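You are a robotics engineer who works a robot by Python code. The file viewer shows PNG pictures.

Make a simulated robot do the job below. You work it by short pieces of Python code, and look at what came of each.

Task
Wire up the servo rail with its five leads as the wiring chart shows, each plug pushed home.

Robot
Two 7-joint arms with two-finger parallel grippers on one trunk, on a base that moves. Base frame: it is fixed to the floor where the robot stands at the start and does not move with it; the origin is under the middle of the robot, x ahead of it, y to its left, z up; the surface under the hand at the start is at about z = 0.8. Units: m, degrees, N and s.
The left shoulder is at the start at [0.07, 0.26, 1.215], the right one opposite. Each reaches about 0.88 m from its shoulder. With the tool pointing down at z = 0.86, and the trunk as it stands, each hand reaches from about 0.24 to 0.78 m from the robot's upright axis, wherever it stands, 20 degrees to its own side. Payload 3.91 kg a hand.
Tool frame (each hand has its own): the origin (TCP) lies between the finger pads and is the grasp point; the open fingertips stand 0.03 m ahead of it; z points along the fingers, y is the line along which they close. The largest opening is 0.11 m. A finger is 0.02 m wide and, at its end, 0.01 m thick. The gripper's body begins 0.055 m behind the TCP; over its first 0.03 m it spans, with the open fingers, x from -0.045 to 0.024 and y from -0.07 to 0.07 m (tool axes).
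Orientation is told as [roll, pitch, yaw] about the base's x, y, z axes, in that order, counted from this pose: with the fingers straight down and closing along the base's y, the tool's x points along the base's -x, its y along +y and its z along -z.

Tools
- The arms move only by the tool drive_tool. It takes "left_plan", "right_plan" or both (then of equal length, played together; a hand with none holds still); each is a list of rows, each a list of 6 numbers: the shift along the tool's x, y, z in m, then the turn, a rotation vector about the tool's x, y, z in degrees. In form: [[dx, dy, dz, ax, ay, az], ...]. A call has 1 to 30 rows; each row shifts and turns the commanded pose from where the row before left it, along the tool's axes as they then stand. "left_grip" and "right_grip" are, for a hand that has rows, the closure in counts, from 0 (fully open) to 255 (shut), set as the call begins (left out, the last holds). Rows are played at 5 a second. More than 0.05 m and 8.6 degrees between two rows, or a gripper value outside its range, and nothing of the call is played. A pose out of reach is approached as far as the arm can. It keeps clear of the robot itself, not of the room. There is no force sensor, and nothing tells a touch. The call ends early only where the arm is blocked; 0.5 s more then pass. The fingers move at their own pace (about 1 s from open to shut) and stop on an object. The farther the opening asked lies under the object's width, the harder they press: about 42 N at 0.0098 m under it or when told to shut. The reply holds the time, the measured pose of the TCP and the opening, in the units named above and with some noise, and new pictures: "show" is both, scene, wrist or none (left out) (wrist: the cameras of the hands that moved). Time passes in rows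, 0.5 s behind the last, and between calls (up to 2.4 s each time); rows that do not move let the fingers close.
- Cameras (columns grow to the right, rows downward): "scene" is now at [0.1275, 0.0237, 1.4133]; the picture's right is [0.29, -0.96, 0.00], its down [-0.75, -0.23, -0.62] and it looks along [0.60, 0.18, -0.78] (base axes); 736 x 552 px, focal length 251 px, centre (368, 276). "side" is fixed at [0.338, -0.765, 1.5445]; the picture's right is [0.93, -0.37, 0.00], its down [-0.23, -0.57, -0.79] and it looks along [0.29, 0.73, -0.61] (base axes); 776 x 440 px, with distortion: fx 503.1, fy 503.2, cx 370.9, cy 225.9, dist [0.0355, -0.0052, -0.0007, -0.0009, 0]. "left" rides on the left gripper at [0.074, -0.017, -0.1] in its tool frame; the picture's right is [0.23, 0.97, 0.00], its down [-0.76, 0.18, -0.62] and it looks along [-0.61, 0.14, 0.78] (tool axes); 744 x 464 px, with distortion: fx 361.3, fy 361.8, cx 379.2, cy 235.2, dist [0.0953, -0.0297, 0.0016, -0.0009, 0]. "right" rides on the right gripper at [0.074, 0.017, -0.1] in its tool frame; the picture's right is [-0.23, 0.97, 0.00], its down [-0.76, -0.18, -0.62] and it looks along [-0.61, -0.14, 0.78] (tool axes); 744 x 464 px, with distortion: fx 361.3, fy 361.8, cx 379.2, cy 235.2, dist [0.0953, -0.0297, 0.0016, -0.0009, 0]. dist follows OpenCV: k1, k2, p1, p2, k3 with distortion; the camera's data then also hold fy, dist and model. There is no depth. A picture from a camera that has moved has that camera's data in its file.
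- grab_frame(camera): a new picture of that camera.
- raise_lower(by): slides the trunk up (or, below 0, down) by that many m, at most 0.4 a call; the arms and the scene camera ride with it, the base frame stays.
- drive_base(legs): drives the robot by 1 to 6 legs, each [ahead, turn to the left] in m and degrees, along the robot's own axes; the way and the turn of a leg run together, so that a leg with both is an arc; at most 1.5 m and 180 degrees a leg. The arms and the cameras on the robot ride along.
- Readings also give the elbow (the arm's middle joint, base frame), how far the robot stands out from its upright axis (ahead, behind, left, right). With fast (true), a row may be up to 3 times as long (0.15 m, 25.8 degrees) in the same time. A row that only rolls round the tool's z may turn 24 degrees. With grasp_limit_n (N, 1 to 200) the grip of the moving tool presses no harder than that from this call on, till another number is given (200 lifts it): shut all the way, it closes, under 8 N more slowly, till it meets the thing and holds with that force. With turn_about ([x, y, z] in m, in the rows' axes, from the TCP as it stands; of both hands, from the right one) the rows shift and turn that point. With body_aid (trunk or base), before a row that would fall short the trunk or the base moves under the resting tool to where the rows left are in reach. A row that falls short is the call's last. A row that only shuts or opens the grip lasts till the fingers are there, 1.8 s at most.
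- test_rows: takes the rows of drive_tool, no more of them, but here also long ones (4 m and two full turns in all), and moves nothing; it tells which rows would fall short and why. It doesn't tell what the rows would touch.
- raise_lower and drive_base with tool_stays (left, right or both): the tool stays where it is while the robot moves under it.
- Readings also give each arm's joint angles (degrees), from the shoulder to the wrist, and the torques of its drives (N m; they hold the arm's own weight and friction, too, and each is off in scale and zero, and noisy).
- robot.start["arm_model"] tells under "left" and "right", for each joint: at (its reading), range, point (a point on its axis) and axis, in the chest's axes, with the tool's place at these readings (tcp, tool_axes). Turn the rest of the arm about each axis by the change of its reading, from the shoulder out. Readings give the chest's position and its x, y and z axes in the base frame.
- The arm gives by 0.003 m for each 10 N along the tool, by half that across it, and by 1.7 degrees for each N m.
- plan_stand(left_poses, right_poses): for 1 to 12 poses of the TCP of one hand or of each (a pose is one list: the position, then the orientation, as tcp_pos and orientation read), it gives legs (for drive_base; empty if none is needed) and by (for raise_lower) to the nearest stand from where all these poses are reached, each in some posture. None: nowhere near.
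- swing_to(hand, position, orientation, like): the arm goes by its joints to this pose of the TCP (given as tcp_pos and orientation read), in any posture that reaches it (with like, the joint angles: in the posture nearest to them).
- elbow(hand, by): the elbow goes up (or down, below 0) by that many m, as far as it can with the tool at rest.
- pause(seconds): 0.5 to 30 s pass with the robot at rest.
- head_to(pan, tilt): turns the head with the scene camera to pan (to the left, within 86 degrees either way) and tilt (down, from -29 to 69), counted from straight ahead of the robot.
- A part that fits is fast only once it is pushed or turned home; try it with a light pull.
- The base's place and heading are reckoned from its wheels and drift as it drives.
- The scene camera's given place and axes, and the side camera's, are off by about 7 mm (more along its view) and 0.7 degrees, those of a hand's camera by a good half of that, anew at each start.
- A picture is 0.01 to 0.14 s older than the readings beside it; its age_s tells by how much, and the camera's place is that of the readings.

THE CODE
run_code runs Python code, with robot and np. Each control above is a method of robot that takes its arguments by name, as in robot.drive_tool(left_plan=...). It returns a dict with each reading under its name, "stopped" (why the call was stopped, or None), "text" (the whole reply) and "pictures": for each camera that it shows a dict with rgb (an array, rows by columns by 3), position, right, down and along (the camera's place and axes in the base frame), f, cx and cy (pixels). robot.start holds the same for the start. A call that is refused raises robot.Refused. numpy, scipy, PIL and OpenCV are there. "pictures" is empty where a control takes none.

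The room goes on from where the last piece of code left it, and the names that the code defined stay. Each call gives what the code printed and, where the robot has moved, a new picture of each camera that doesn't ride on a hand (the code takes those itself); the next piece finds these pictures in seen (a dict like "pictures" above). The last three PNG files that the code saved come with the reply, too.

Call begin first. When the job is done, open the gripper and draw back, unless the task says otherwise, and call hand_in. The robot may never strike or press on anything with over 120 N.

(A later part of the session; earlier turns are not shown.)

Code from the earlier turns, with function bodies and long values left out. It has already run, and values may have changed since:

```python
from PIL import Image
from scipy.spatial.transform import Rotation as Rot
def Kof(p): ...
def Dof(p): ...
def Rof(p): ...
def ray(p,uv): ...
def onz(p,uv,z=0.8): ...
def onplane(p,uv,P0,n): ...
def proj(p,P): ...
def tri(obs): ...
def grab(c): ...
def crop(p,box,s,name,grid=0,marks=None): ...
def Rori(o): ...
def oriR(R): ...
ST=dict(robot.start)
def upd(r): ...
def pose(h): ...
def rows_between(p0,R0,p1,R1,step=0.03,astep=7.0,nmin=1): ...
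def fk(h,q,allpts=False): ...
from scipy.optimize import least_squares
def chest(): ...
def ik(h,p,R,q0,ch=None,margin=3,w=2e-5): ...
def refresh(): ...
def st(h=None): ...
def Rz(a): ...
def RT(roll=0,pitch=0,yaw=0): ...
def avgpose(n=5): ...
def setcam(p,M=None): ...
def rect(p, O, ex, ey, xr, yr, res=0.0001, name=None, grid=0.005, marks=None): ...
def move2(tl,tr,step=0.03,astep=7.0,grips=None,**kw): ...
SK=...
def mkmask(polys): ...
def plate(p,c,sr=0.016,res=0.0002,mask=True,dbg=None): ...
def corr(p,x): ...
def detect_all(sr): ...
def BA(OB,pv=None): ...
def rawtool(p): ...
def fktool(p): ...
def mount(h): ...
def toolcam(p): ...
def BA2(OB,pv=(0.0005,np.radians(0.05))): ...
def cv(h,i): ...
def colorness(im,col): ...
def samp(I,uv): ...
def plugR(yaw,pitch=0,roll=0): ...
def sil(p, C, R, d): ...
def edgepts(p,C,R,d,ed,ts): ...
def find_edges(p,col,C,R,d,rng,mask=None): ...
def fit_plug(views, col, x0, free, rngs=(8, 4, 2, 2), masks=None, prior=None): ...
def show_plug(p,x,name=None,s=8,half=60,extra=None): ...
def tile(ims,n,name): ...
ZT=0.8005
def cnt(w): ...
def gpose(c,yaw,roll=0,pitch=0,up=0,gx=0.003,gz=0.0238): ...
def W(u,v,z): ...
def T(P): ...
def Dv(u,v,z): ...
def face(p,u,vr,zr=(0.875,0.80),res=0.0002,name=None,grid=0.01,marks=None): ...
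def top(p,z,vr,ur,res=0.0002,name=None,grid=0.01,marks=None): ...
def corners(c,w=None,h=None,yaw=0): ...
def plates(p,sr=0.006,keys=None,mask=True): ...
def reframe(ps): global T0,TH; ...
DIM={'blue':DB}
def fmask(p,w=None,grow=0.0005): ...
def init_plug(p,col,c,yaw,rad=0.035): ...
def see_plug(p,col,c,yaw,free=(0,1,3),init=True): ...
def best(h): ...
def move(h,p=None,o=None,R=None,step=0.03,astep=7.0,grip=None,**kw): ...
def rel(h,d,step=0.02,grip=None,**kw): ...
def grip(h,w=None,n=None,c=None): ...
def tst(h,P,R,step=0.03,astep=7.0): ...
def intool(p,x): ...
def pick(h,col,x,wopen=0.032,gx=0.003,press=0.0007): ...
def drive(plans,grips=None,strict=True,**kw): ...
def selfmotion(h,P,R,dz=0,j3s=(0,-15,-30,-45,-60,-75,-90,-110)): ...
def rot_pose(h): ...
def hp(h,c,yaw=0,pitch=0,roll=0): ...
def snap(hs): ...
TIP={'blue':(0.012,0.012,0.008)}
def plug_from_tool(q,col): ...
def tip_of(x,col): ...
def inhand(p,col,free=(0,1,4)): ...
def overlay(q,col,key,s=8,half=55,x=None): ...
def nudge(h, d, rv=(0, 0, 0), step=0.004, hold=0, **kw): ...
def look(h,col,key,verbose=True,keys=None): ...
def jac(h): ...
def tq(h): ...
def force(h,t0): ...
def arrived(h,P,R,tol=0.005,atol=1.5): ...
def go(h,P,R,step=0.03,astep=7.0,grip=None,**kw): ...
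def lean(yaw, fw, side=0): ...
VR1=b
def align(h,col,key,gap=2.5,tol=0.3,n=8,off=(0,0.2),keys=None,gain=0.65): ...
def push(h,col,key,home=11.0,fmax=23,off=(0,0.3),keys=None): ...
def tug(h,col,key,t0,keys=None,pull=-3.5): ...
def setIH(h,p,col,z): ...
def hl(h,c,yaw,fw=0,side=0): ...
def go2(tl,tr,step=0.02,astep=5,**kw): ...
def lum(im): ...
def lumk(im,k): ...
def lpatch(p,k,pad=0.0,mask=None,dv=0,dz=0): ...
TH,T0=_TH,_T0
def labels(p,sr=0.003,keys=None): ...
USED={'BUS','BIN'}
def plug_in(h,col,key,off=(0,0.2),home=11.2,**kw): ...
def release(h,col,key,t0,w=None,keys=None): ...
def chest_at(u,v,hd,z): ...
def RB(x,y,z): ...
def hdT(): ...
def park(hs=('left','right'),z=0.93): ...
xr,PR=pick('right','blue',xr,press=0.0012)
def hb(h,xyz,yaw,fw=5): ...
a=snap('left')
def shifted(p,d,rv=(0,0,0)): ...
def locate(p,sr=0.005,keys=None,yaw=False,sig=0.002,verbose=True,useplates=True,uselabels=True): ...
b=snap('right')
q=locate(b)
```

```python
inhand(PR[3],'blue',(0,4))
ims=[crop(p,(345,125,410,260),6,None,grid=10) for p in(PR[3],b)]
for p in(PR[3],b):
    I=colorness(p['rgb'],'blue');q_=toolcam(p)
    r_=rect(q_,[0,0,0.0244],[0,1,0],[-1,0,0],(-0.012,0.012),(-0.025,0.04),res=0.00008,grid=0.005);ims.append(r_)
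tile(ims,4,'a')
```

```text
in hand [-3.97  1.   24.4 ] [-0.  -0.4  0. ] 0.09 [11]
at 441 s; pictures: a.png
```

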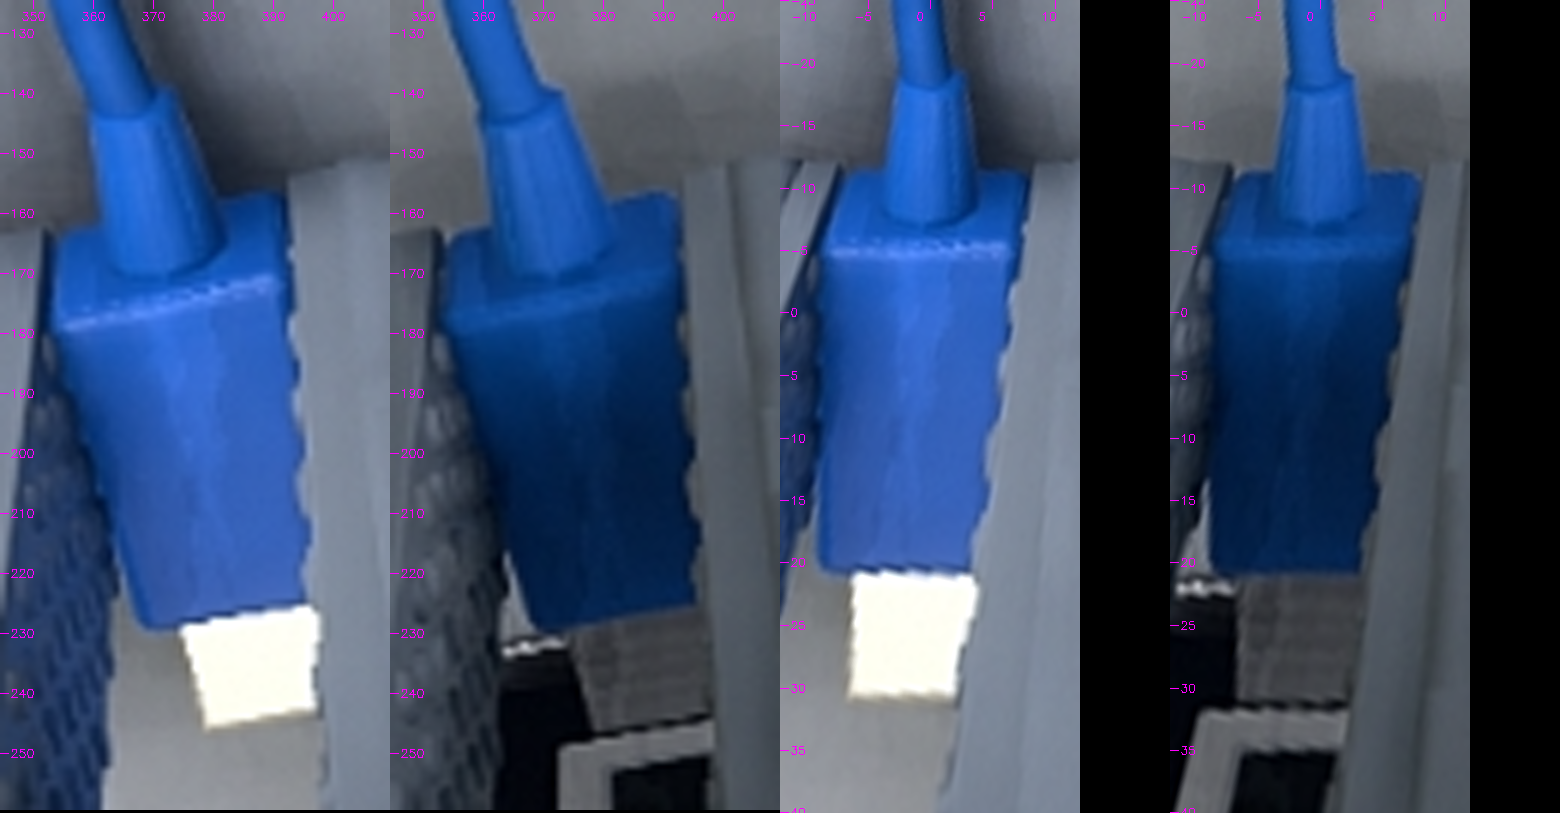

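```python
ok,t0=plug_in('right','blue','WIN',off=(0,0.3))
```

```text
WIN tip [-12.16   0.95   1.6 ] ypr [-0.1  -0.02  0.03] w 0.0145 shift [ 1.   0.9 -0.3] {'bin': 0.02, 'bout': 0.03}
WIN tip [-2.22 -0.05  1.3 ] ypr [-0.15 -0.05  0.01] w 0.0145 shift [1.3 0.7 0.2] {'bin': 0.02, 'bout': 0.03}
WIN tip [-2.14 -0.16  1.03] ypr [-0.15 -0.05  0.01] w 0.0145 shift [1.3 0.6 0.2] {'bin': 0.02, 'bout': 0.03}
WIN tip [-1.98 -1.02 -0.21] ypr [-0.09 -0.07  0.03] w 0.0145 shift [ 0.4  0.7 -0.2] {'bin': 0.01, 'bout': 0.01}
WIN tip [-2.96 -0.89 -0.48] ypr [-0.12 -0.02  0.01] w 0.0145 shift [0.6 0.8 0.7] {'bin': 0.0, 'bout': 0.01}
WIN tip [-2.9  -0.86 -0.36] ypr [-0.12 -0.03  0.01] w 0.0145 shift [0.6 0.8 0.7] {'bin': 0.0, 'bout': 0.01}
WIN tip [-2.52  0.14  0.5 ] ypr [-0.09 -0.02  0.02] w 0.0145 shift [0.9 0.9 0.6] {'bin': 0.02, 'bout': 0.02}
WIN tip [-0.13  0.67  0.39] F [-0.3  0.1 -0.1] pitch -0.08
WIN tip [ 0.82  0.45 -0.27] F [0.6 0.3 0.7] pitch -0.0
WIN tip [ 1.8   0.49 -0.26] F [2.2 0.4 0.2] pitch 0.05
WIN tip [ 4.52  0.4  -0.29] F [ 2.6 -0.1  0.5] pitch 0.07
WIN tip [ 6.46  0.11 -0.1 ] F [6.8 0.7 2.2] pitch 0.42
WIN tip [ 7.39  0.15 -0.13] F [8.9 0.4 1.5] pitch 0.6
WIN tip [11.44  0.29 -0.18] F [ 6.8 -0.1  1.9] pitch 0.55
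WIN tip [11.81  0.29 -0.15] F [12.7 -0.8  1.7] pitch 0.86
WIN tip [11.83  0.27 -0.13] F [14.  -1.3  2.1] pitch 0.98
WIN tip [12.    0.34 -0.34] F [17.6  0.   1.6] pitch 1.2
WIN tip [11.74  0.24 -0.23] F [21.4 -0.3 -0.2] pitch 1.38
WIN tip [11.87  0.28 -0.3 ] F [25.   1.  -0.8] pitch 1.64
 in hand [-3.96 -0.   24.4 ] [-0.  0.  0.] 0.25 [8]
  pull: tip [11.89  0.29 -0.3 ] F [16.6  1.4  0.3]
  pull: tip [11.96  0.34 -0.36] F [8.7 0.6 0.2]
  pull: tip [11.99  0.37 -0.36] F [1.2 0.1 0.5]
  pull: tip [11.95  0.37 -0.34] F [-1.6  0.4  2.2]
  pull: tip [11.95  0.37 -0.34] F [-1.2  0.5  1.8]
  pull: tip [11.71  0.29 -0.22] F [-3.2 -1.2  0.7]
  pull: tip [11.76  0.31 -0.21] F [-4.9 -0.9  1.4]
  held True tip [11.79  0.27 -0.1 ] F [ 1.  -0.6 -0.2]
  last push: tip [11.72  0.27 -0.21] F [ 6.1 -1.5 -0.4]
right blue [ 754.8 -260.2  836.5] [0. 0. 0.] err 0.61 [38]
  released tip [11.45  0.28 -0.01]
at 480 s; pictures: scene, side, a.png
```

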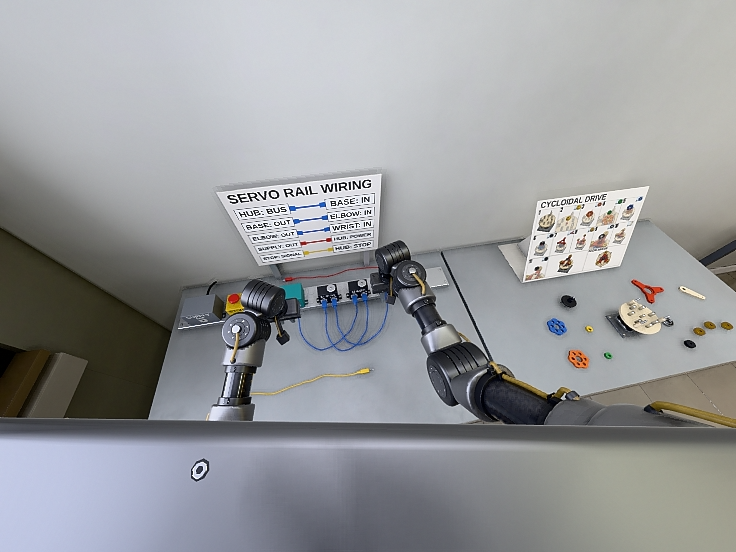

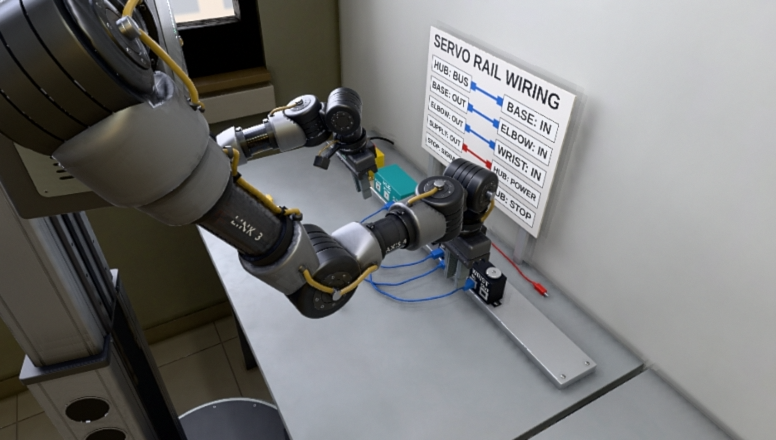

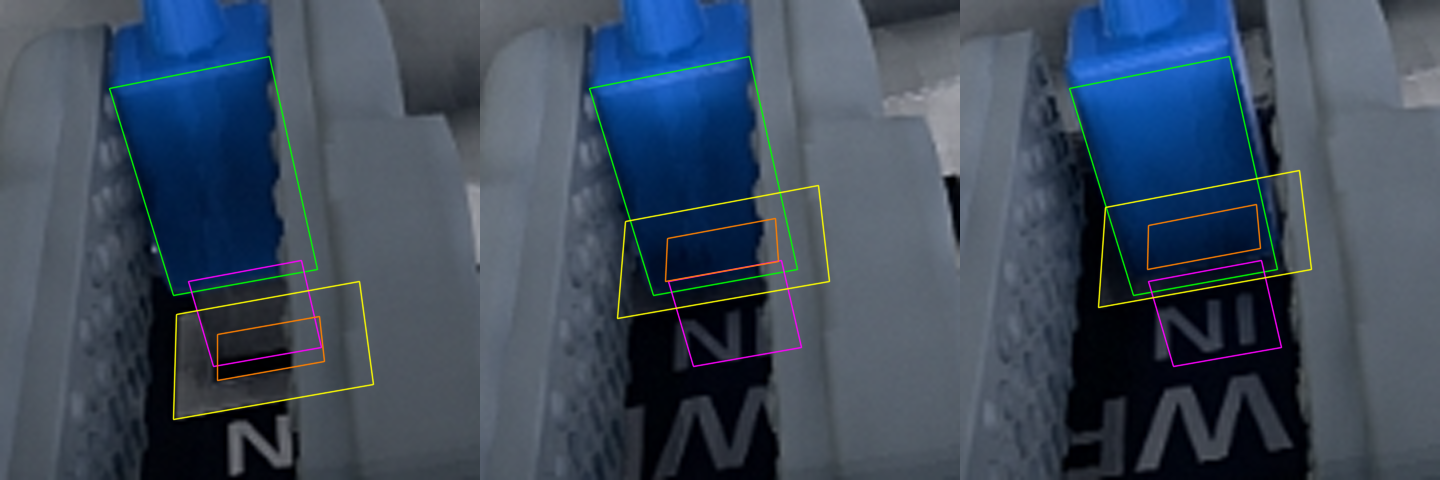

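```python
go('right',W(0.68,-0.30,0.92),lean(0,15),step=0.02)
park(z=0.94)
r=upd(robot.drive_base(legs=[[0,-hdT()],[0.04,0]]));print(hdT(),T([*ST['robot x, y, heading'][:2],0]))
for h in('left','right'): grip(h,0.11)
a,b=snap(['left','right'])
for p in(a,b): locate(p,0.01,yaw=True,sig=0.03)
go2((W(0.76,0.10,0.955),lean(0,25)),(W(0.76,-0.30,0.955),lean(0,25)))
a,b=snap(['left','right']);RV={'left':[a],'right':[b]}
tile([a['rgb'],b['rgb']],2,'a');st()
```

```text
-0.26925360671802157 [ 0.2435 -0.09    0.0004]
left shift(uvz mm) [ 2.07 -3.61 -0.45] rot [-0.03 -0.01 -0.28] {'SUP': 0.06, 'SIG': 0.13, 'POW': 0.15, 'HST': 0.12, 'sup': 0.11, 'sig': 0.17, 'pow': 0.15, 'hst': 0.07, 'bus': 0.48, 'ein': 0.18}
right shift(uvz mm) [-0.16 -0.58 -1.36] rot [-0.02 -0.01 -0.18] {'WOUT': 0.1, 'bin': 0.07, 'bout': 0.11, 'win': 0.16, 'wout': 0.08}
left [0.7434, 0.1883, 0.9556] [-0.2, -25.0, 6.6] w 0.1102 q [8.4, 2.7, -9.2, 107.0, -22.0, -90.2, 31.9] el [0.3775, 0.2274, 1.0316]
right [0.7906, -0.2103, 0.954] [0.1, -24.9, 6.9] w 0.1102 q [7.7, 2.4, -8.4, 106.9, -12.4, -89.7, 20.8] el [0.432, -0.3161, 1.0276]
at 491 s; pictures: scene, side, a.png
```

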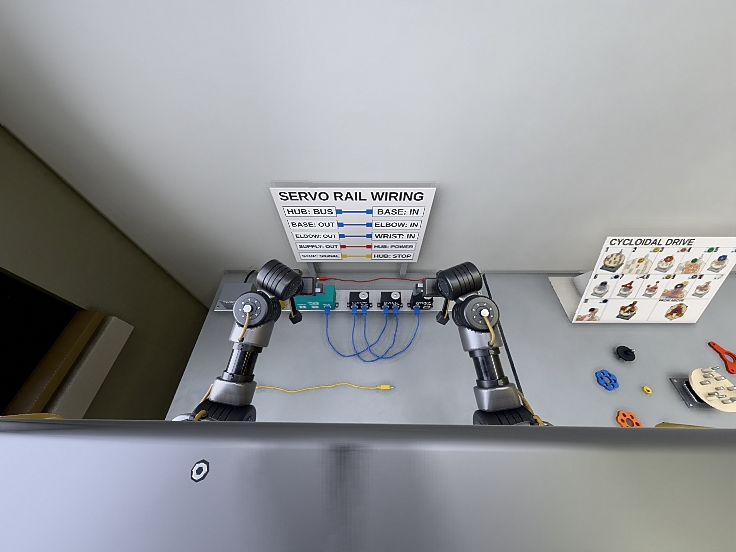

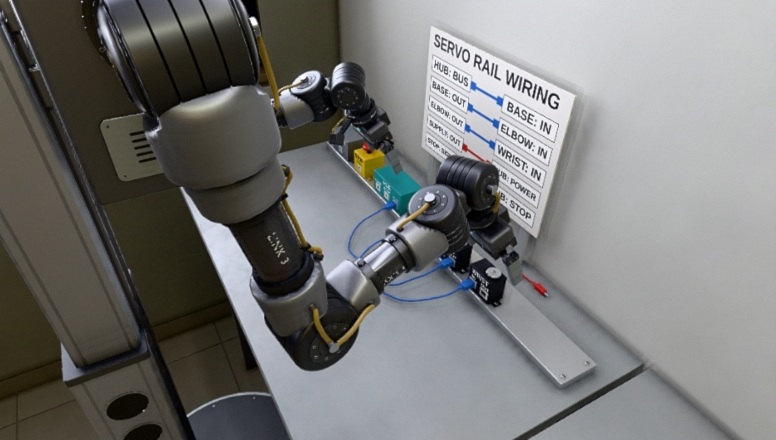

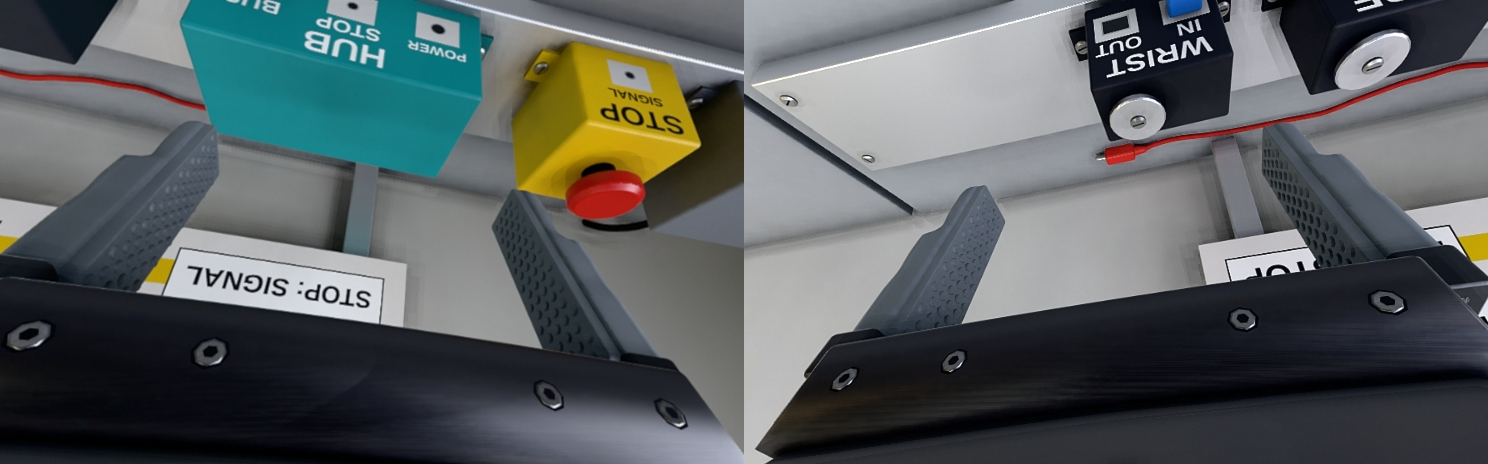

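```python
def reframe(ps):
    global TH,T0
    qs=[locate(p,0.012,yaw=True,sig=0.03) for p in ps];pr=[(p,q) for p,q in zip(ps,qs) if q is not None]
    dy=np.mean([q['dyaw'] for p,q in pr]);tt=[T(q['tool'][0]) for p,q in pr]
    TH=TH-dy;T0=np.mean([p['tool'][0]-Rz(TH)@t for (p,q),t in zip(pr,tt)],0);T0[2]=-0.0004;print('TH',TH,'T0',T0)
def intable(p):
    q=dict(p);q['position']=T(p['position'])
    for k in('right','down','along'): q[k]=Rz(TH).T@p[k]
    return q
VR1t=intable(VR1)
reframe([a,b])
go2((W(0.78,0.09,0.96),lean(45,28)),(W(0.78,-0.30,0.96),lean(-45,28)))
a,b=snap(['left','right']);RV['left'].append(a);RV['right'].append(b)
go2((W(0.80,0.09,0.96),lean(90,22)),(W(0.80,-0.30,0.96),lean(-90,22)))
a,b=snap(['left','right']);RV['left'].append(a);RV['right'].append(b);st()
tile([RV['left'][1]['rgb'],RV['right'][1]['rgb'],a['rgb'],b['rgb']],2,'a')
```

```text
left shift(uvz mm) [ 1.14 -3.12 -1.38] rot [-0.05 -0.   -0.26] {'SIG': 0.08, 'POW': 0.2, 'sig': 0.09, 'pow': 0.15, 'hst': 0.24}
right shift(uvz mm) [-0.34  0.16 -1.22] rot [ 0.   -0.    0.05] {'WOUT': 0.18, 'win': 0.1, 'wout': 0.08}
TH 6.876941077769801 T0 [ 0.0002 -0.0012 -0.0004]
left [0.7857, 0.1841, 0.9578] [-21.9, -0.3, 97.0] w 0.1102 q [16.6, 3.3, -21.4, 97.9, 19.6, -92.1, 92.5] el [0.4252, 0.2294, 1.0438]
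right [0.831, -0.2029, 0.9604] [21.9, 0.1, -83.1] w 0.1102 q [16.3, 2.7, -18.6, 98.2, 28.3, -92.2, 80.1] el [0.4863, -0.3042, 1.0446]
at 497 s; pictures: scene, side, a.png
```

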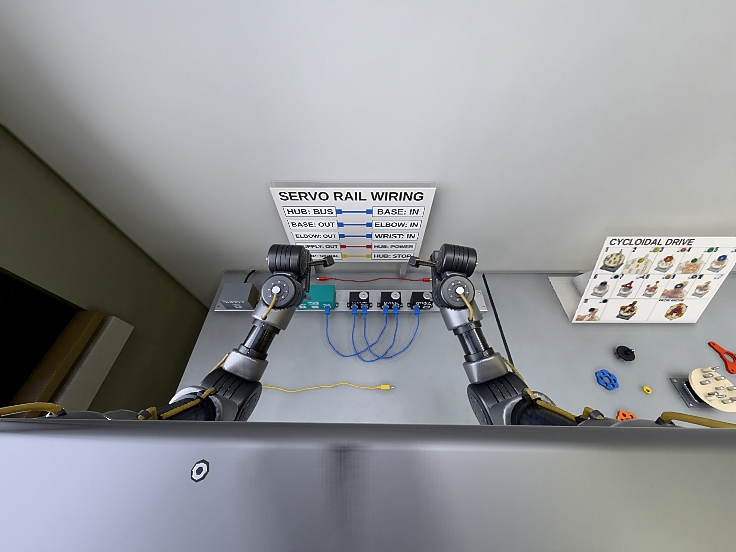

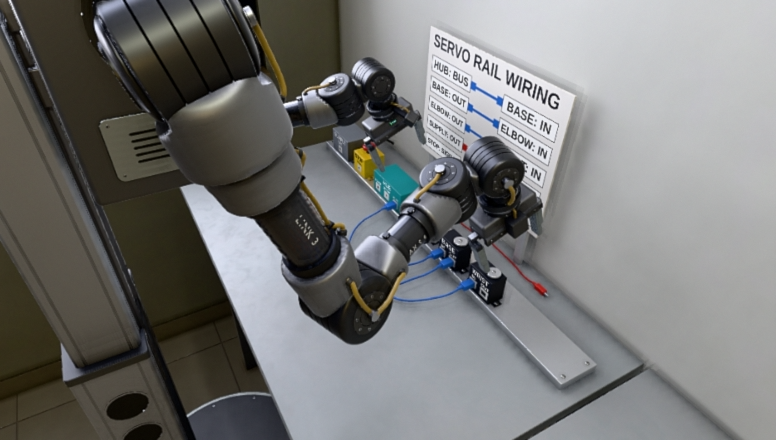

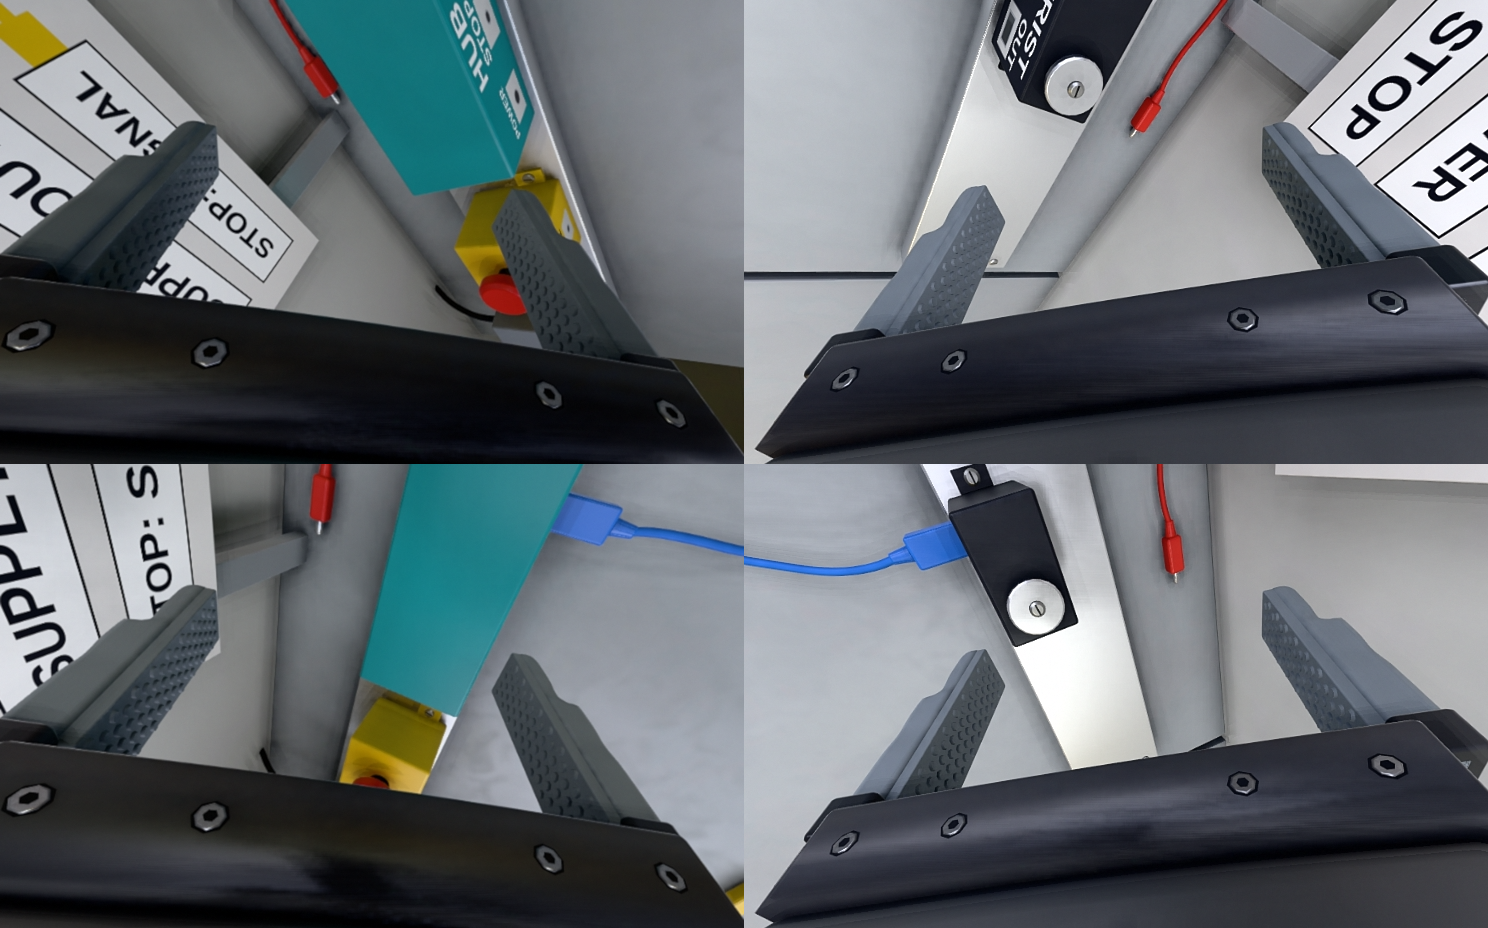

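```python
Lv,Rv=RV['left'],RV['right']
def tt(obs):
    X,e=tri(obs);return T(X).round(4),e
print('chart L',tt([(Lv[0],(406,263)),(Lv[1],(318,239)),(Lv[2],(219,652-464))]))
print('chart R',tt([(Rv[0],(1199-744,245)),(Rv[2],(1276-744,473-464))]))
print('hub back top L',tt([(Lv[0],(439,176)),(Lv[1],(414,194)),(Lv[2],(362,677-464))]))
print('wall/table',[T(onz(Rv[2],uv,ZT)).round(3) for uv in((1210-744,480-464),(1223-744,730-464))],[T(onz(Lv[2],uv,ZT)).round(3) for uv in((285,480-464),(273,740-464))])
print('leg foot L',T(onz(Lv[2],(305,533-464),ZT)).round(3),T(onz(Lv[2],(307,552-464),ZT)).round(3),'leg R',T(onz(Rv[0],(1213-744,143),ZT)).round(3),T(onz(Rv[0],(1236-744,140),ZT)).round(3))
print('rail back',[T(onz(Rv[2],uv,0.8185)).round(3) for uv in((1087-744,470-464),(1156-744,750-464))])
print('servo back top',[T(onz(Rv[2],uv,0.875)).round(3) for uv in((1034-744,488-464),(1077-744,622-464))])
pr=T(onz(Rv[2],(1173-744,553-464),0.808));pl=T(onz(Lv[2],(322,500-464),0.808));print(pl,pr)
xrr,e,n=fit_plug(Rv,'red',[pr[0],pr[1],0.8065,-90,0,0,0.024,0.012,0.012],(0,1,2,3,6,7,8),masks=[fmask(p) for p in Rv]);print(xrr,e,n)
xrl,e,n=fit_plug(Lv[2:],'red',[pl[0],pl[1],xrr[2],90,0,0]+list(xrr[6:]),(0,1,3));print(xrl,e,n)
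tile([show_plug(p,xrr,s=7,half=32,extra=(0.012,0.005,0.005)) for p in Rv]+[show_plug(Lv[2],xrl,s=7,half=32,extra=(0.012,0.005,0.005))],4,'a')
tile([top(Rv[2],0.803,(-0.1,-0.40),(0.95,0.80),res=0.0004),top(Lv[2],0.803,(0.25,-0.05),(0.95,0.80),res=0.0004)],2,'b')
```

```text
chart L (array([0.9089, 0.1509, 0.9001]), [0.001, 0.0002, 0.0011])
chart R (array([ 0.9099, -0.2675,  0.9007]), [0.0, 0.0])
hub back top L (array([0.8291, 0.1466, 0.8742]), [0.0007, 0.0012, 0.0006])
wall/table [array([ 0.938, -0.282,  0.801]), array([ 0.935, -0.527,  0.801])] [array([0.934, 0.075, 0.801]), array([0.931, 0.328, 0.801])]
leg foot L [0.916 0.103 0.801] [0.913 0.115 0.801] leg R [ 0.919 -0.237  0.801] [ 0.922 -0.217  0.801]
rail back [array([ 0.847, -0.252,  0.819]), array([ 0.848, -0.491,  0.819])]
servo back top [array([ 0.806, -0.246,  0.875]), array([ 0.805, -0.31 ,  0.875])]
[0.9015 0.0769 0.8084] [ 0.8991 -0.3171  0.8084]
[  0.8991  -0.3184   0.8076 -90.0914   0.       0.       0.0249   0.0111   0.0103] 0.1779984414072157 [67, 69, 71]
[ 0.9022  0.0759  0.8076 89.7917  0.      0.      0.0249  0.0111  0.0103] 0.07763838134872467 [70]
at 497 s; pictures: a.png, b.png
```

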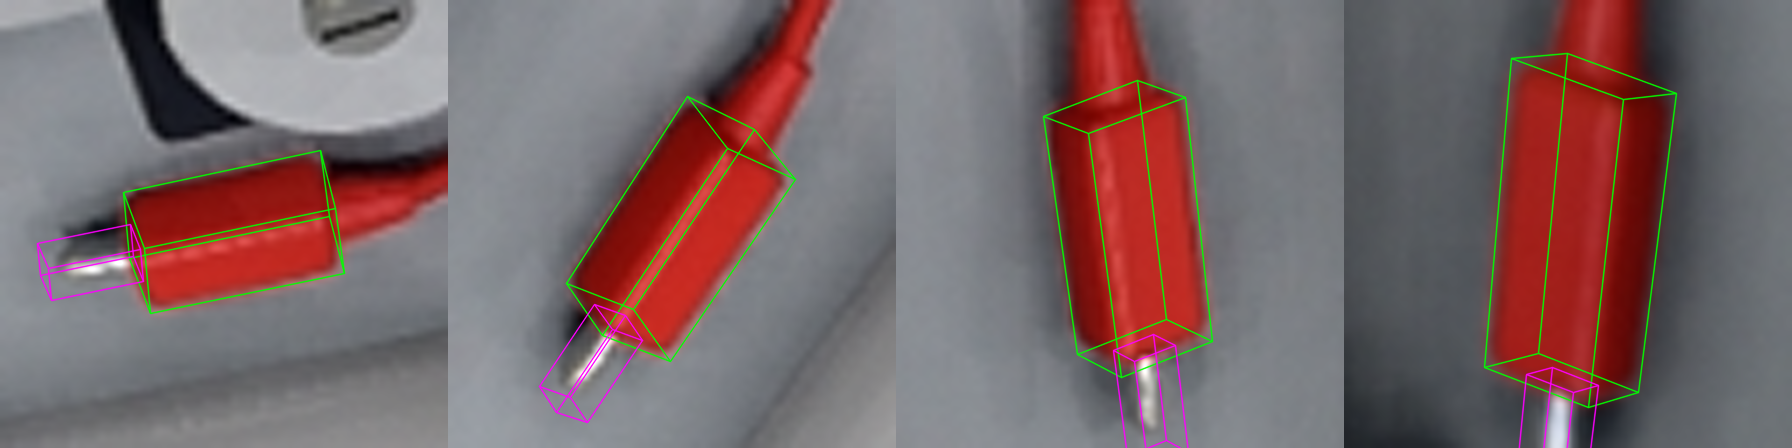

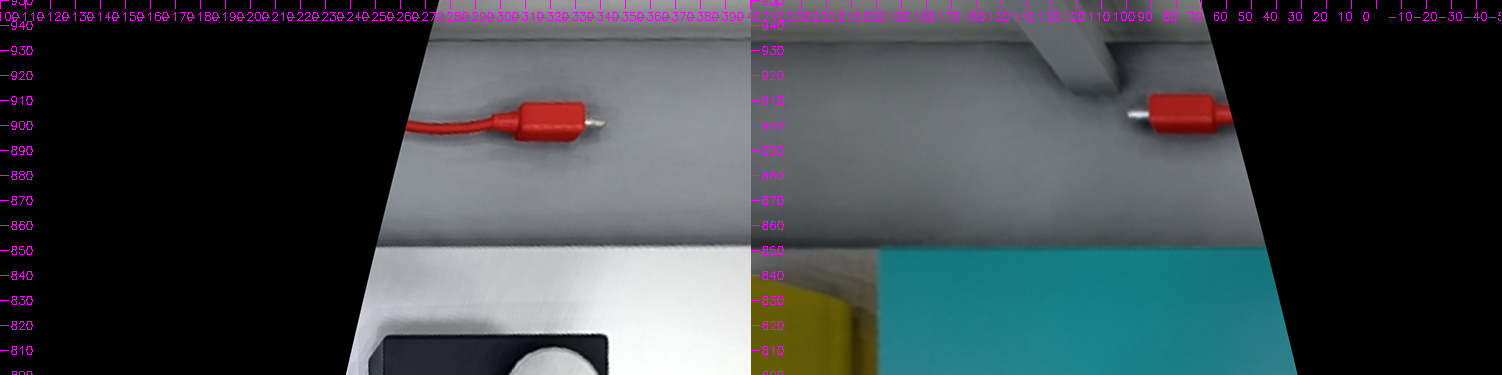

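```python
go('right',W(0.72,-0.34,0.96),lean(-90,22),step=0.02)
go('right',W(0.62,-0.32,0.93),lean(0,10),step=0.02,grip=cnt(0.03))
go('left',W(0.70,0.08,0.95),lean(0,28),step=0.02)
go('left',W(0.62,0.0,0.90),lean(-90,10,-45),step=0.02,astep=5)
a=snap('left');refresh();D=grab('side');S=grab('scene');st()
Pr,Rr=pose('right')
tile([a['rgb'],rect(a,Pr+Rr@[0,0.05,0],Rr[:,0],Rr[:,2],(-0.12,0.14),(-0.25,0.04),res=0.0005,grid=0.02)],2,'a')
tile([rect(S,Pr+Rr@[0.0,0,0],Rr[:,1],Rr[:,2],(-0.12,0.12),(-0.25,0.04),res=0.0005,grid=0.02),rect(D,Pr+Rr@[0,-0.05,0],Rr[:,0],Rr[:,2],(-0.12,0.14),(-0.25,0.04),res=0.0005,grid=0.02)],2,'b')
```

```text
left [0.6146, 0.0727, 0.8997] [14.2, -44.1, -92.9] w 0.1102 q [7.0, 24.1, -26.0, 102.6, -66.2, -26.5, 9.5] el [0.3459, 0.3535, 1.0529]
right [0.6532, -0.2431, 0.9301] [0.0, -10.1, 6.6] w 0.0305 q [-6.9, 4.3, -10.8, 121.4, 4.0, -103.9, 7.5] el [0.337, -0.3385, 1.0177]
at 511 s; pictures: scene, side, a.png, b.png
```

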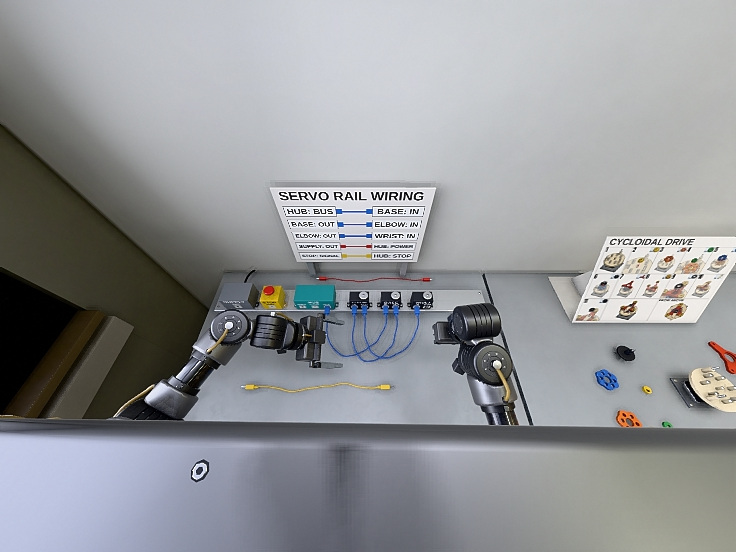

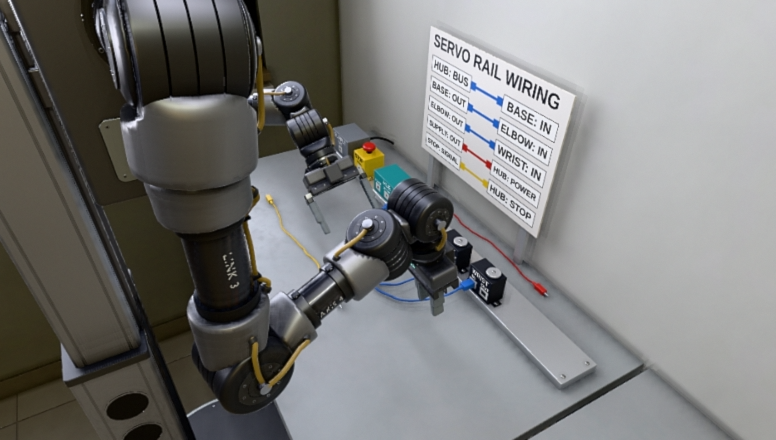

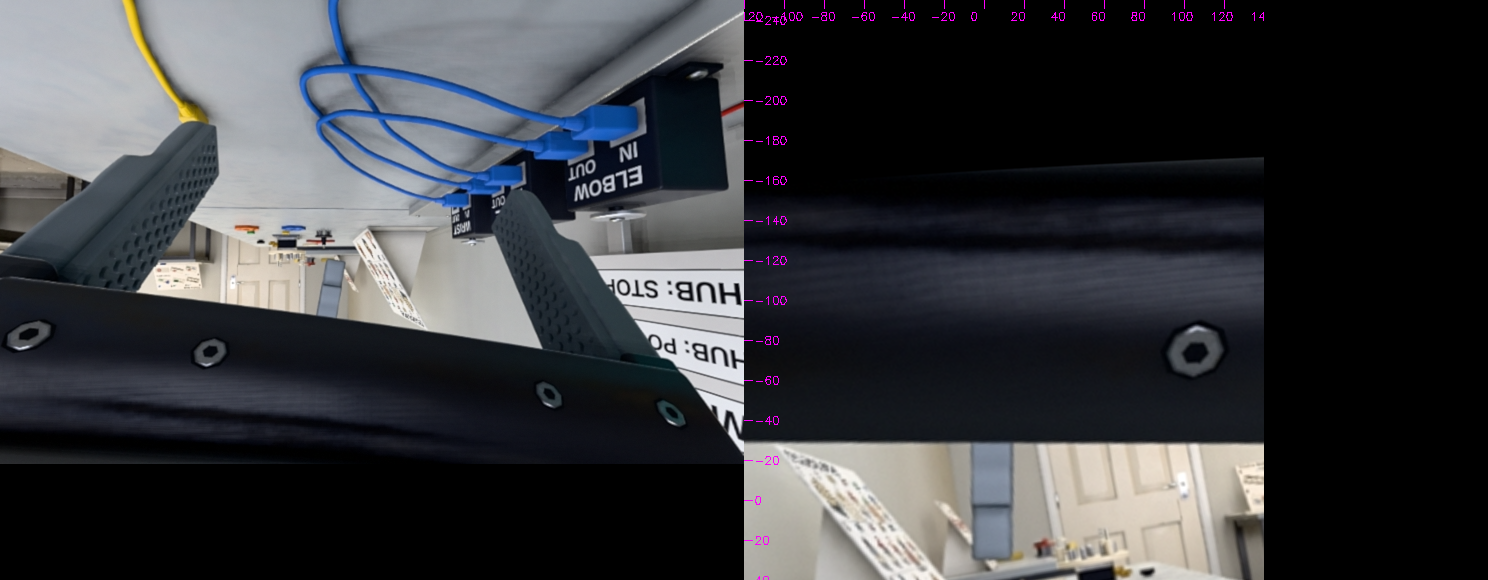

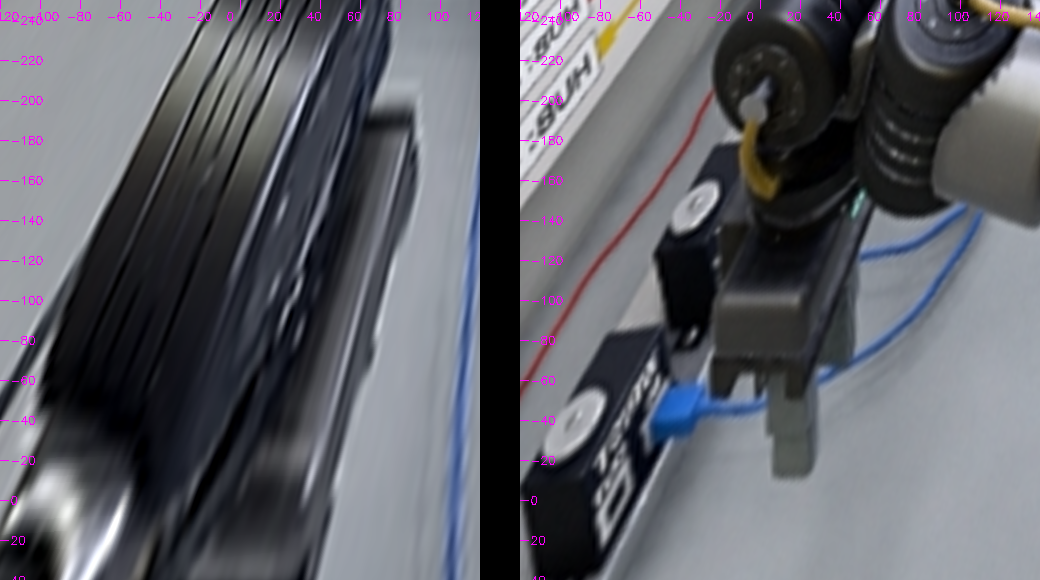

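```python
go('left',W(0.62,0.02,1.0),lean(-90,10,-58),step=0.02,astep=5)
go('right',W(0.64,-0.33,0.90),lean(-90,10),step=0.02,astep=6)
a=snap('left');Pr,Rr=pose('right');st()
tile([a['rgb'],rect(a,Pr+Rr@[0.02,0,0],Rr[:,1],Rr[:,2],(-0.12,0.12),(-0.22,0.04),res=0.0004,grid=0.01)],2,'a')
```

```text
left [0.6136, 0.0935, 1.0012] [18.3, -56.4, -98.4] w 0.1102 q [9.7, 31.8, -21.4, 114.9, -70.1, -9.7, 23.4] el [0.3543, 0.4048, 1.083]
right [0.6749, -0.2525, 0.9001] [9.8, 0.3, -82.9] w 0.0305 q [-3.7, 8.1, -17.2, 113.5, 25.6, -99.0, 82.7] el [0.3611, -0.3537, 1.0205]
at 517 s; pictures: scene, side, a.png
```

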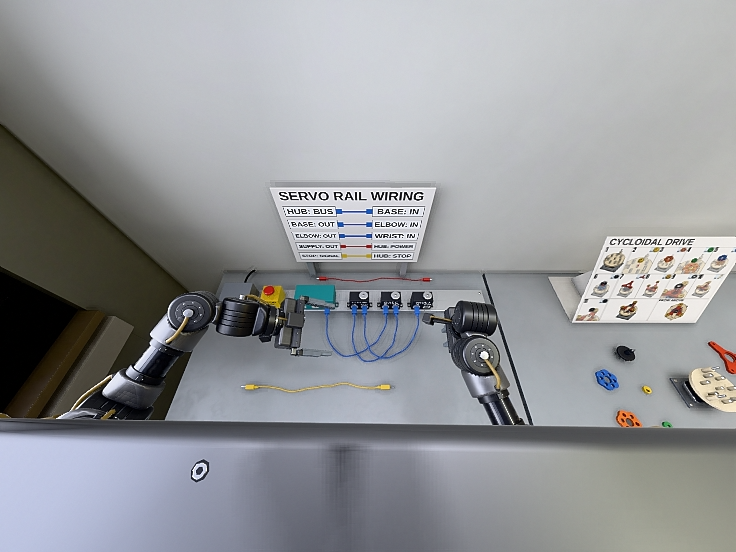

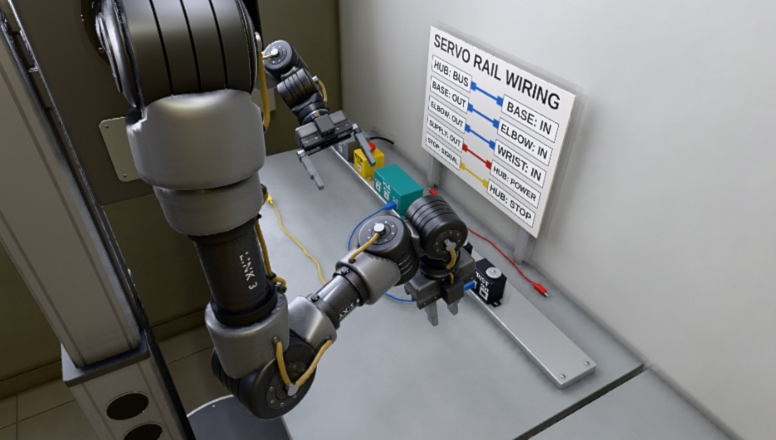

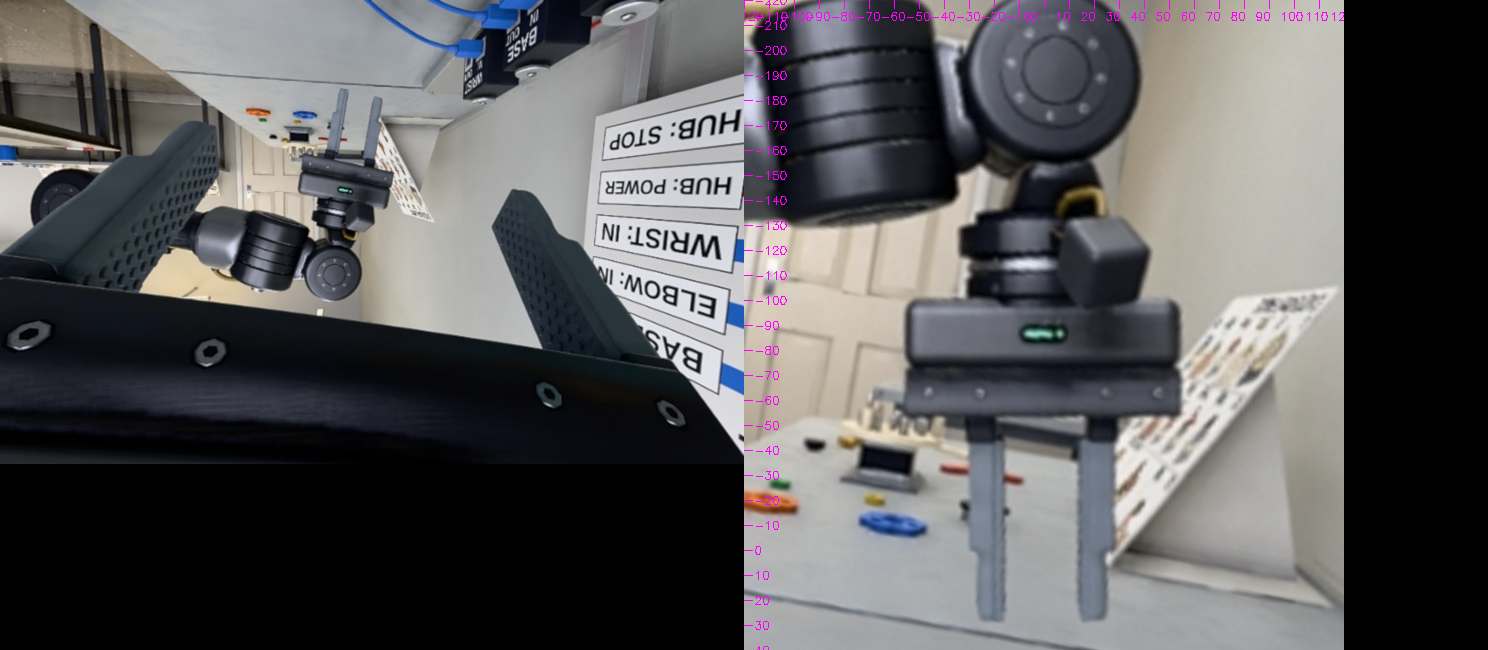

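```python
def boxpts(x,y,z,d=0.006):
    g=[np.linspace(a,b,max(2,int(np.ceil((b-a)/d))+1)) for a,b in(x,y,z)]
    P=np.array(np.meshgrid(*g,indexing='ij')).reshape(3,-1).T
    on=np.zeros(len(P),bool)
    for i,(a,b) in enumerate((x,y,z)): on|=np.isclose(P[:,i],a)|np.isclose(P[:,i],b)
    return P[on]
def handpts(h,w):
    s=1 if h=='right' else -1
    F=np.vstack([boxpts((-.01,.01),sorted((g*w/2,g*(w/2+t))),z,0.004) for g in(1,-1) for z,t in(((0,.03),.0095),((-.055,0),.0145))])
    B=np.vstack([boxpts((-.025,.025),(-.056,.056),(-.102,-.055)),boxpts((-.046,-.02),(-.025,.025),(-.11,-.06)),boxpts((.055,.115),sorted((s*-.008,s*.045)),(-.14,-.08)),boxpts((-.045,.045),(-.045,.045),(-.235,-.10),0.015)])
    return F,B
OBS={'wall':((0.934,1.2),(-2,2),(0,2)),'chart':((0.909,0.934),(-0.268,0.151),(0.9,1.206)),'legR':((0.912,0.934),(-0.238,-0.216),(0.8,0.9)),'rail':((0.764,0.848),(-0.52,0.46),(0.8,0.822)),
     'wrist':((0.767,0.807),(-0.312,-0.243),(0.8,0.886)),'base':((0.767,0.807),(-0.208,-0.14),(0.8,0.886))}
def clear(h,Pt,Rt,w):
    F,B=handpts(h,w);X=np.vstack([F,B])@Rt.T+Pt;o={}
    for k,b in OBS.items():
        lo=np.array([a for a,_ in b]);hi=np.array([c for _,c in b]);d=np.maximum(lo-X,X-hi)
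        o[k]=np.where((d<0).all(1),d.max(1),np.linalg.norm(np.clip(d,0,None),axis=1)).min()
    return o
def redpose(c,yaw,fw,side,lift=0.0):
    Rt=Rz(TH).T@lean(yaw,fw,side);F,_=handpts('right',0.013)
    low=(F@Rt.T)[:,2].min();z=ZT-low-0.001+lift
    # TCP such that the plug centre is on the finger axis
    t=(z-c[2])/-Rt[2,2];return np.array(c)-Rt[:,2]*t,Rt,t
c=[0.899,-0.319,0.8065];res=[]
for yaw in(-100,-90,-80,-70,-60):
    for fw in(10,14,18,22,26):
        for side in(0,10,20,30,40):
            Pt,Rt,t=redpose(c,yaw,fw,side);o=clear('right',Pt,Rt,0.028);res.append((min(o.values()),yaw,fw,side,np.degrees(np.arcsin(Rt[2,1])),t,min(o,key=o.get)))
res=[r for r in res if r[0]>0.004];res.sort(key=lambda r:abs(r[4]))
for r in res[:40]: print('clear %.1f yaw %d fw %d side %d ytilt %.1f depth %.1f %s'%(r[0]*1e3,*r[1:5],r[5]*1e3,r[6]))
```

```text
clear 4.0 yaw -100 fw 18 side 30 ytilt 12.8 depth 32.1 wall
clear 5.5 yaw -100 fw 22 side 40 ytilt 15.4 depth 35.3 wall
clear 10.2 yaw -100 fw 22 side 30 ytilt 16.8 depth 33.5 wall
clear 4.2 yaw -80 fw 18 side 0 ytilt 17.7 depth 28.3 wall
clear 4.2 yaw -90 fw 18 side 20 ytilt 18.0 depth 31.3 wall
clear 4.5 yaw -90 fw 18 side 10 ytilt 18.0 depth 29.6 chart
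clear 9.3 yaw -100 fw 26 side 40 ytilt 19.4 depth 36.9 rail
clear 9.4 yaw -100 fw 26 side 30 ytilt 20.7 depth 34.9 rail
clear 10.7 yaw -90 fw 22 side 20 ytilt 22.0 depth 32.5 wall
clear 7.4 yaw -90 fw 22 side 30 ytilt 22.0 depth 34.5 wall
clear 6.9 yaw -100 fw 26 side 20 ytilt 22.2 depth 33.4 wrist
clear 8.4 yaw -80 fw 22 side 10 ytilt 23.4 depth 30.3 wrist
clear 10.2 yaw -60 fw 22 side 10 ytilt 23.9 depth 30.0 wall
clear 9.3 yaw -70 fw 22 side 10 ytilt 24.0 depth 29.7 wall
clear 8.8 yaw -80 fw 22 side 20 ytilt 25.1 depth 32.6 wall
clear 10.5 yaw -90 fw 26 side 20 ytilt 26.0 depth 33.7 rail
clear 10.5 yaw -90 fw 26 side 30 ytilt 26.0 depth 35.8 rail
clear 9.0 yaw -90 fw 26 side 40 ytilt 26.0 depth 38.4 wall
clear 6.3 yaw -80 fw 22 side 30 ytilt 26.7 depth 35.1 wall
clear 5.7 yaw -60 fw 26 side 10 ytilt 27.2 depth 31.3 wrist
clear 7.3 yaw -80 fw 26 side 10 ytilt 27.3 depth 31.3 wrist
clear 8.5 yaw -70 fw 22 side 20 ytilt 27.4 depth 32.4 wall
clear 9.0 yaw -70 fw 26 side 10 ytilt 27.7 depth 30.5 rail
clear 9.8 yaw -60 fw 22 side 20 ytilt 28.9 depth 31.8 wall
clear 9.3 yaw -80 fw 26 side 20 ytilt 29.0 depth 33.6 rail
clear 9.3 yaw -80 fw 26 side 30 ytilt 30.6 depth 36.2 rail
clear 6.8 yaw -70 fw 22 side 30 ytilt 30.7 depth 35.3 wall
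clear 9.0 yaw -70 fw 26 side 20 ytilt 31.1 depth 33.2 rail
clear 7.4 yaw -80 fw 26 side 40 ytilt 32.1 depth 39.4 rail
clear 9.4 yaw -60 fw 26 side 20 ytilt 32.2 depth 32.4 rail
clear 4.1 yaw -70 fw 22 side 40 ytilt 33.8 depth 38.7 wall
clear 8.8 yaw -60 fw 22 side 30 ytilt 33.8 depth 35.0 wall
clear 9.0 yaw -70 fw 26 side 30 ytilt 34.4 depth 36.1 rail
clear 9.5 yaw -60 fw 26 side 30 ytilt 37.2 depth 35.6 rail
clear 5.7 yaw -70 fw 26 side 40 ytilt 37.6 depth 39.7 rail
clear 6.9 yaw -60 fw 22 side 40 ytilt 38.5 depth 38.8 wall
clear 5.1 yaw -60 fw 26 side 40 ytilt 42.0 depth 39.5 rail
at 517 s; pictures: none, as the robot has not moved
```

```python
DIM['red']=[0.0249,0.0115,0.0112];TIP['red']=(0.0095,0.0055,0.0055)
go('left',W(0.62,0.14,0.97),lean(-45,22,-20),step=0.02,astep=5);park(['left'],0.95)
YW,FW,SD=-90,21,15
Pt,Rt,t=redpose(c,YW,FW,SD)
for back in(0,0.02,0.05,0.1,0.14): print(back,{k:round(v*1e3) for k,v in clear('right',Pt-Rt[:,2]*back,Rt,0.03).items()})
RR_=Rz(TH)@Rt
go('right',W(0.76,-0.38,0.94),RR_,step=0.02,astep=5,grip=cnt(0.03))
go('right',W(*(Pt-Rt[:,2]*0.11)),RR_,step=0.02)
go('right',W(*(Pt-Rt[:,2]*0.045)),RR_,step=0.012)
b=snap('right');st('right');xr=see_plug(b,'red',[0.899,-0.318,0.8063],-90,init=False)
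print('wall',[T(onz(b,uv,ZT)).round(4) for uv in ((470,60),)])
tile([b['rgb'],top(b,ZT,(-0.24,-0.40),(0.95,0.82),res=0.00028),show_plug(b,xr,s=5,half=45,extra=TIP['red'])],3,'a')
```

```text
0 {'wall': 10, 'chart': 14, 'legR': 52, 'rail': 13, 'wrist': 9, 'base': 65}
0.02 {'wall': 17, 'chart': 22, 'legR': 72, 'rail': 18, 'wrist': 11, 'base': 78}
0.05 {'wall': 28, 'chart': 33, 'legR': 85, 'rail': 23, 'wrist': 35, 'base': 102}
0.1 {'wall': 45, 'chart': 51, 'legR': 101, 'rail': 65, 'wrist': 41, 'base': 132}
0.14 {'wall': 59, 'chart': 66, 'legR': 124, 'rail': 101, 'wrist': 57, 'base': 145}
Traceback (most recent call last):
  File "code73", line 9, in <module>
    go('right',W(*(Pt-Rt[:,2]*0.11)),RR_,step=0.02)
    ~~^^^^^^^^^^^^^^^^^^^^^^^^^^^^^^^^^^^^^^^^^^^^^
  File "code41", line 9, in go
    else: raise RuntimeError(t)
          ^^^^^^^^^^^^^^^^^^^^^
RuntimeError: right hand would fall short: row 17, 18, 19 (row 17: the arm would meet the robot's body; short by 0.006 m and 0.0 degrees; another posture of the arm reaches the last pose; with body_aid the robot looks for a place from which the rows are in reach)
at 524 s; pictures: scene, side
```

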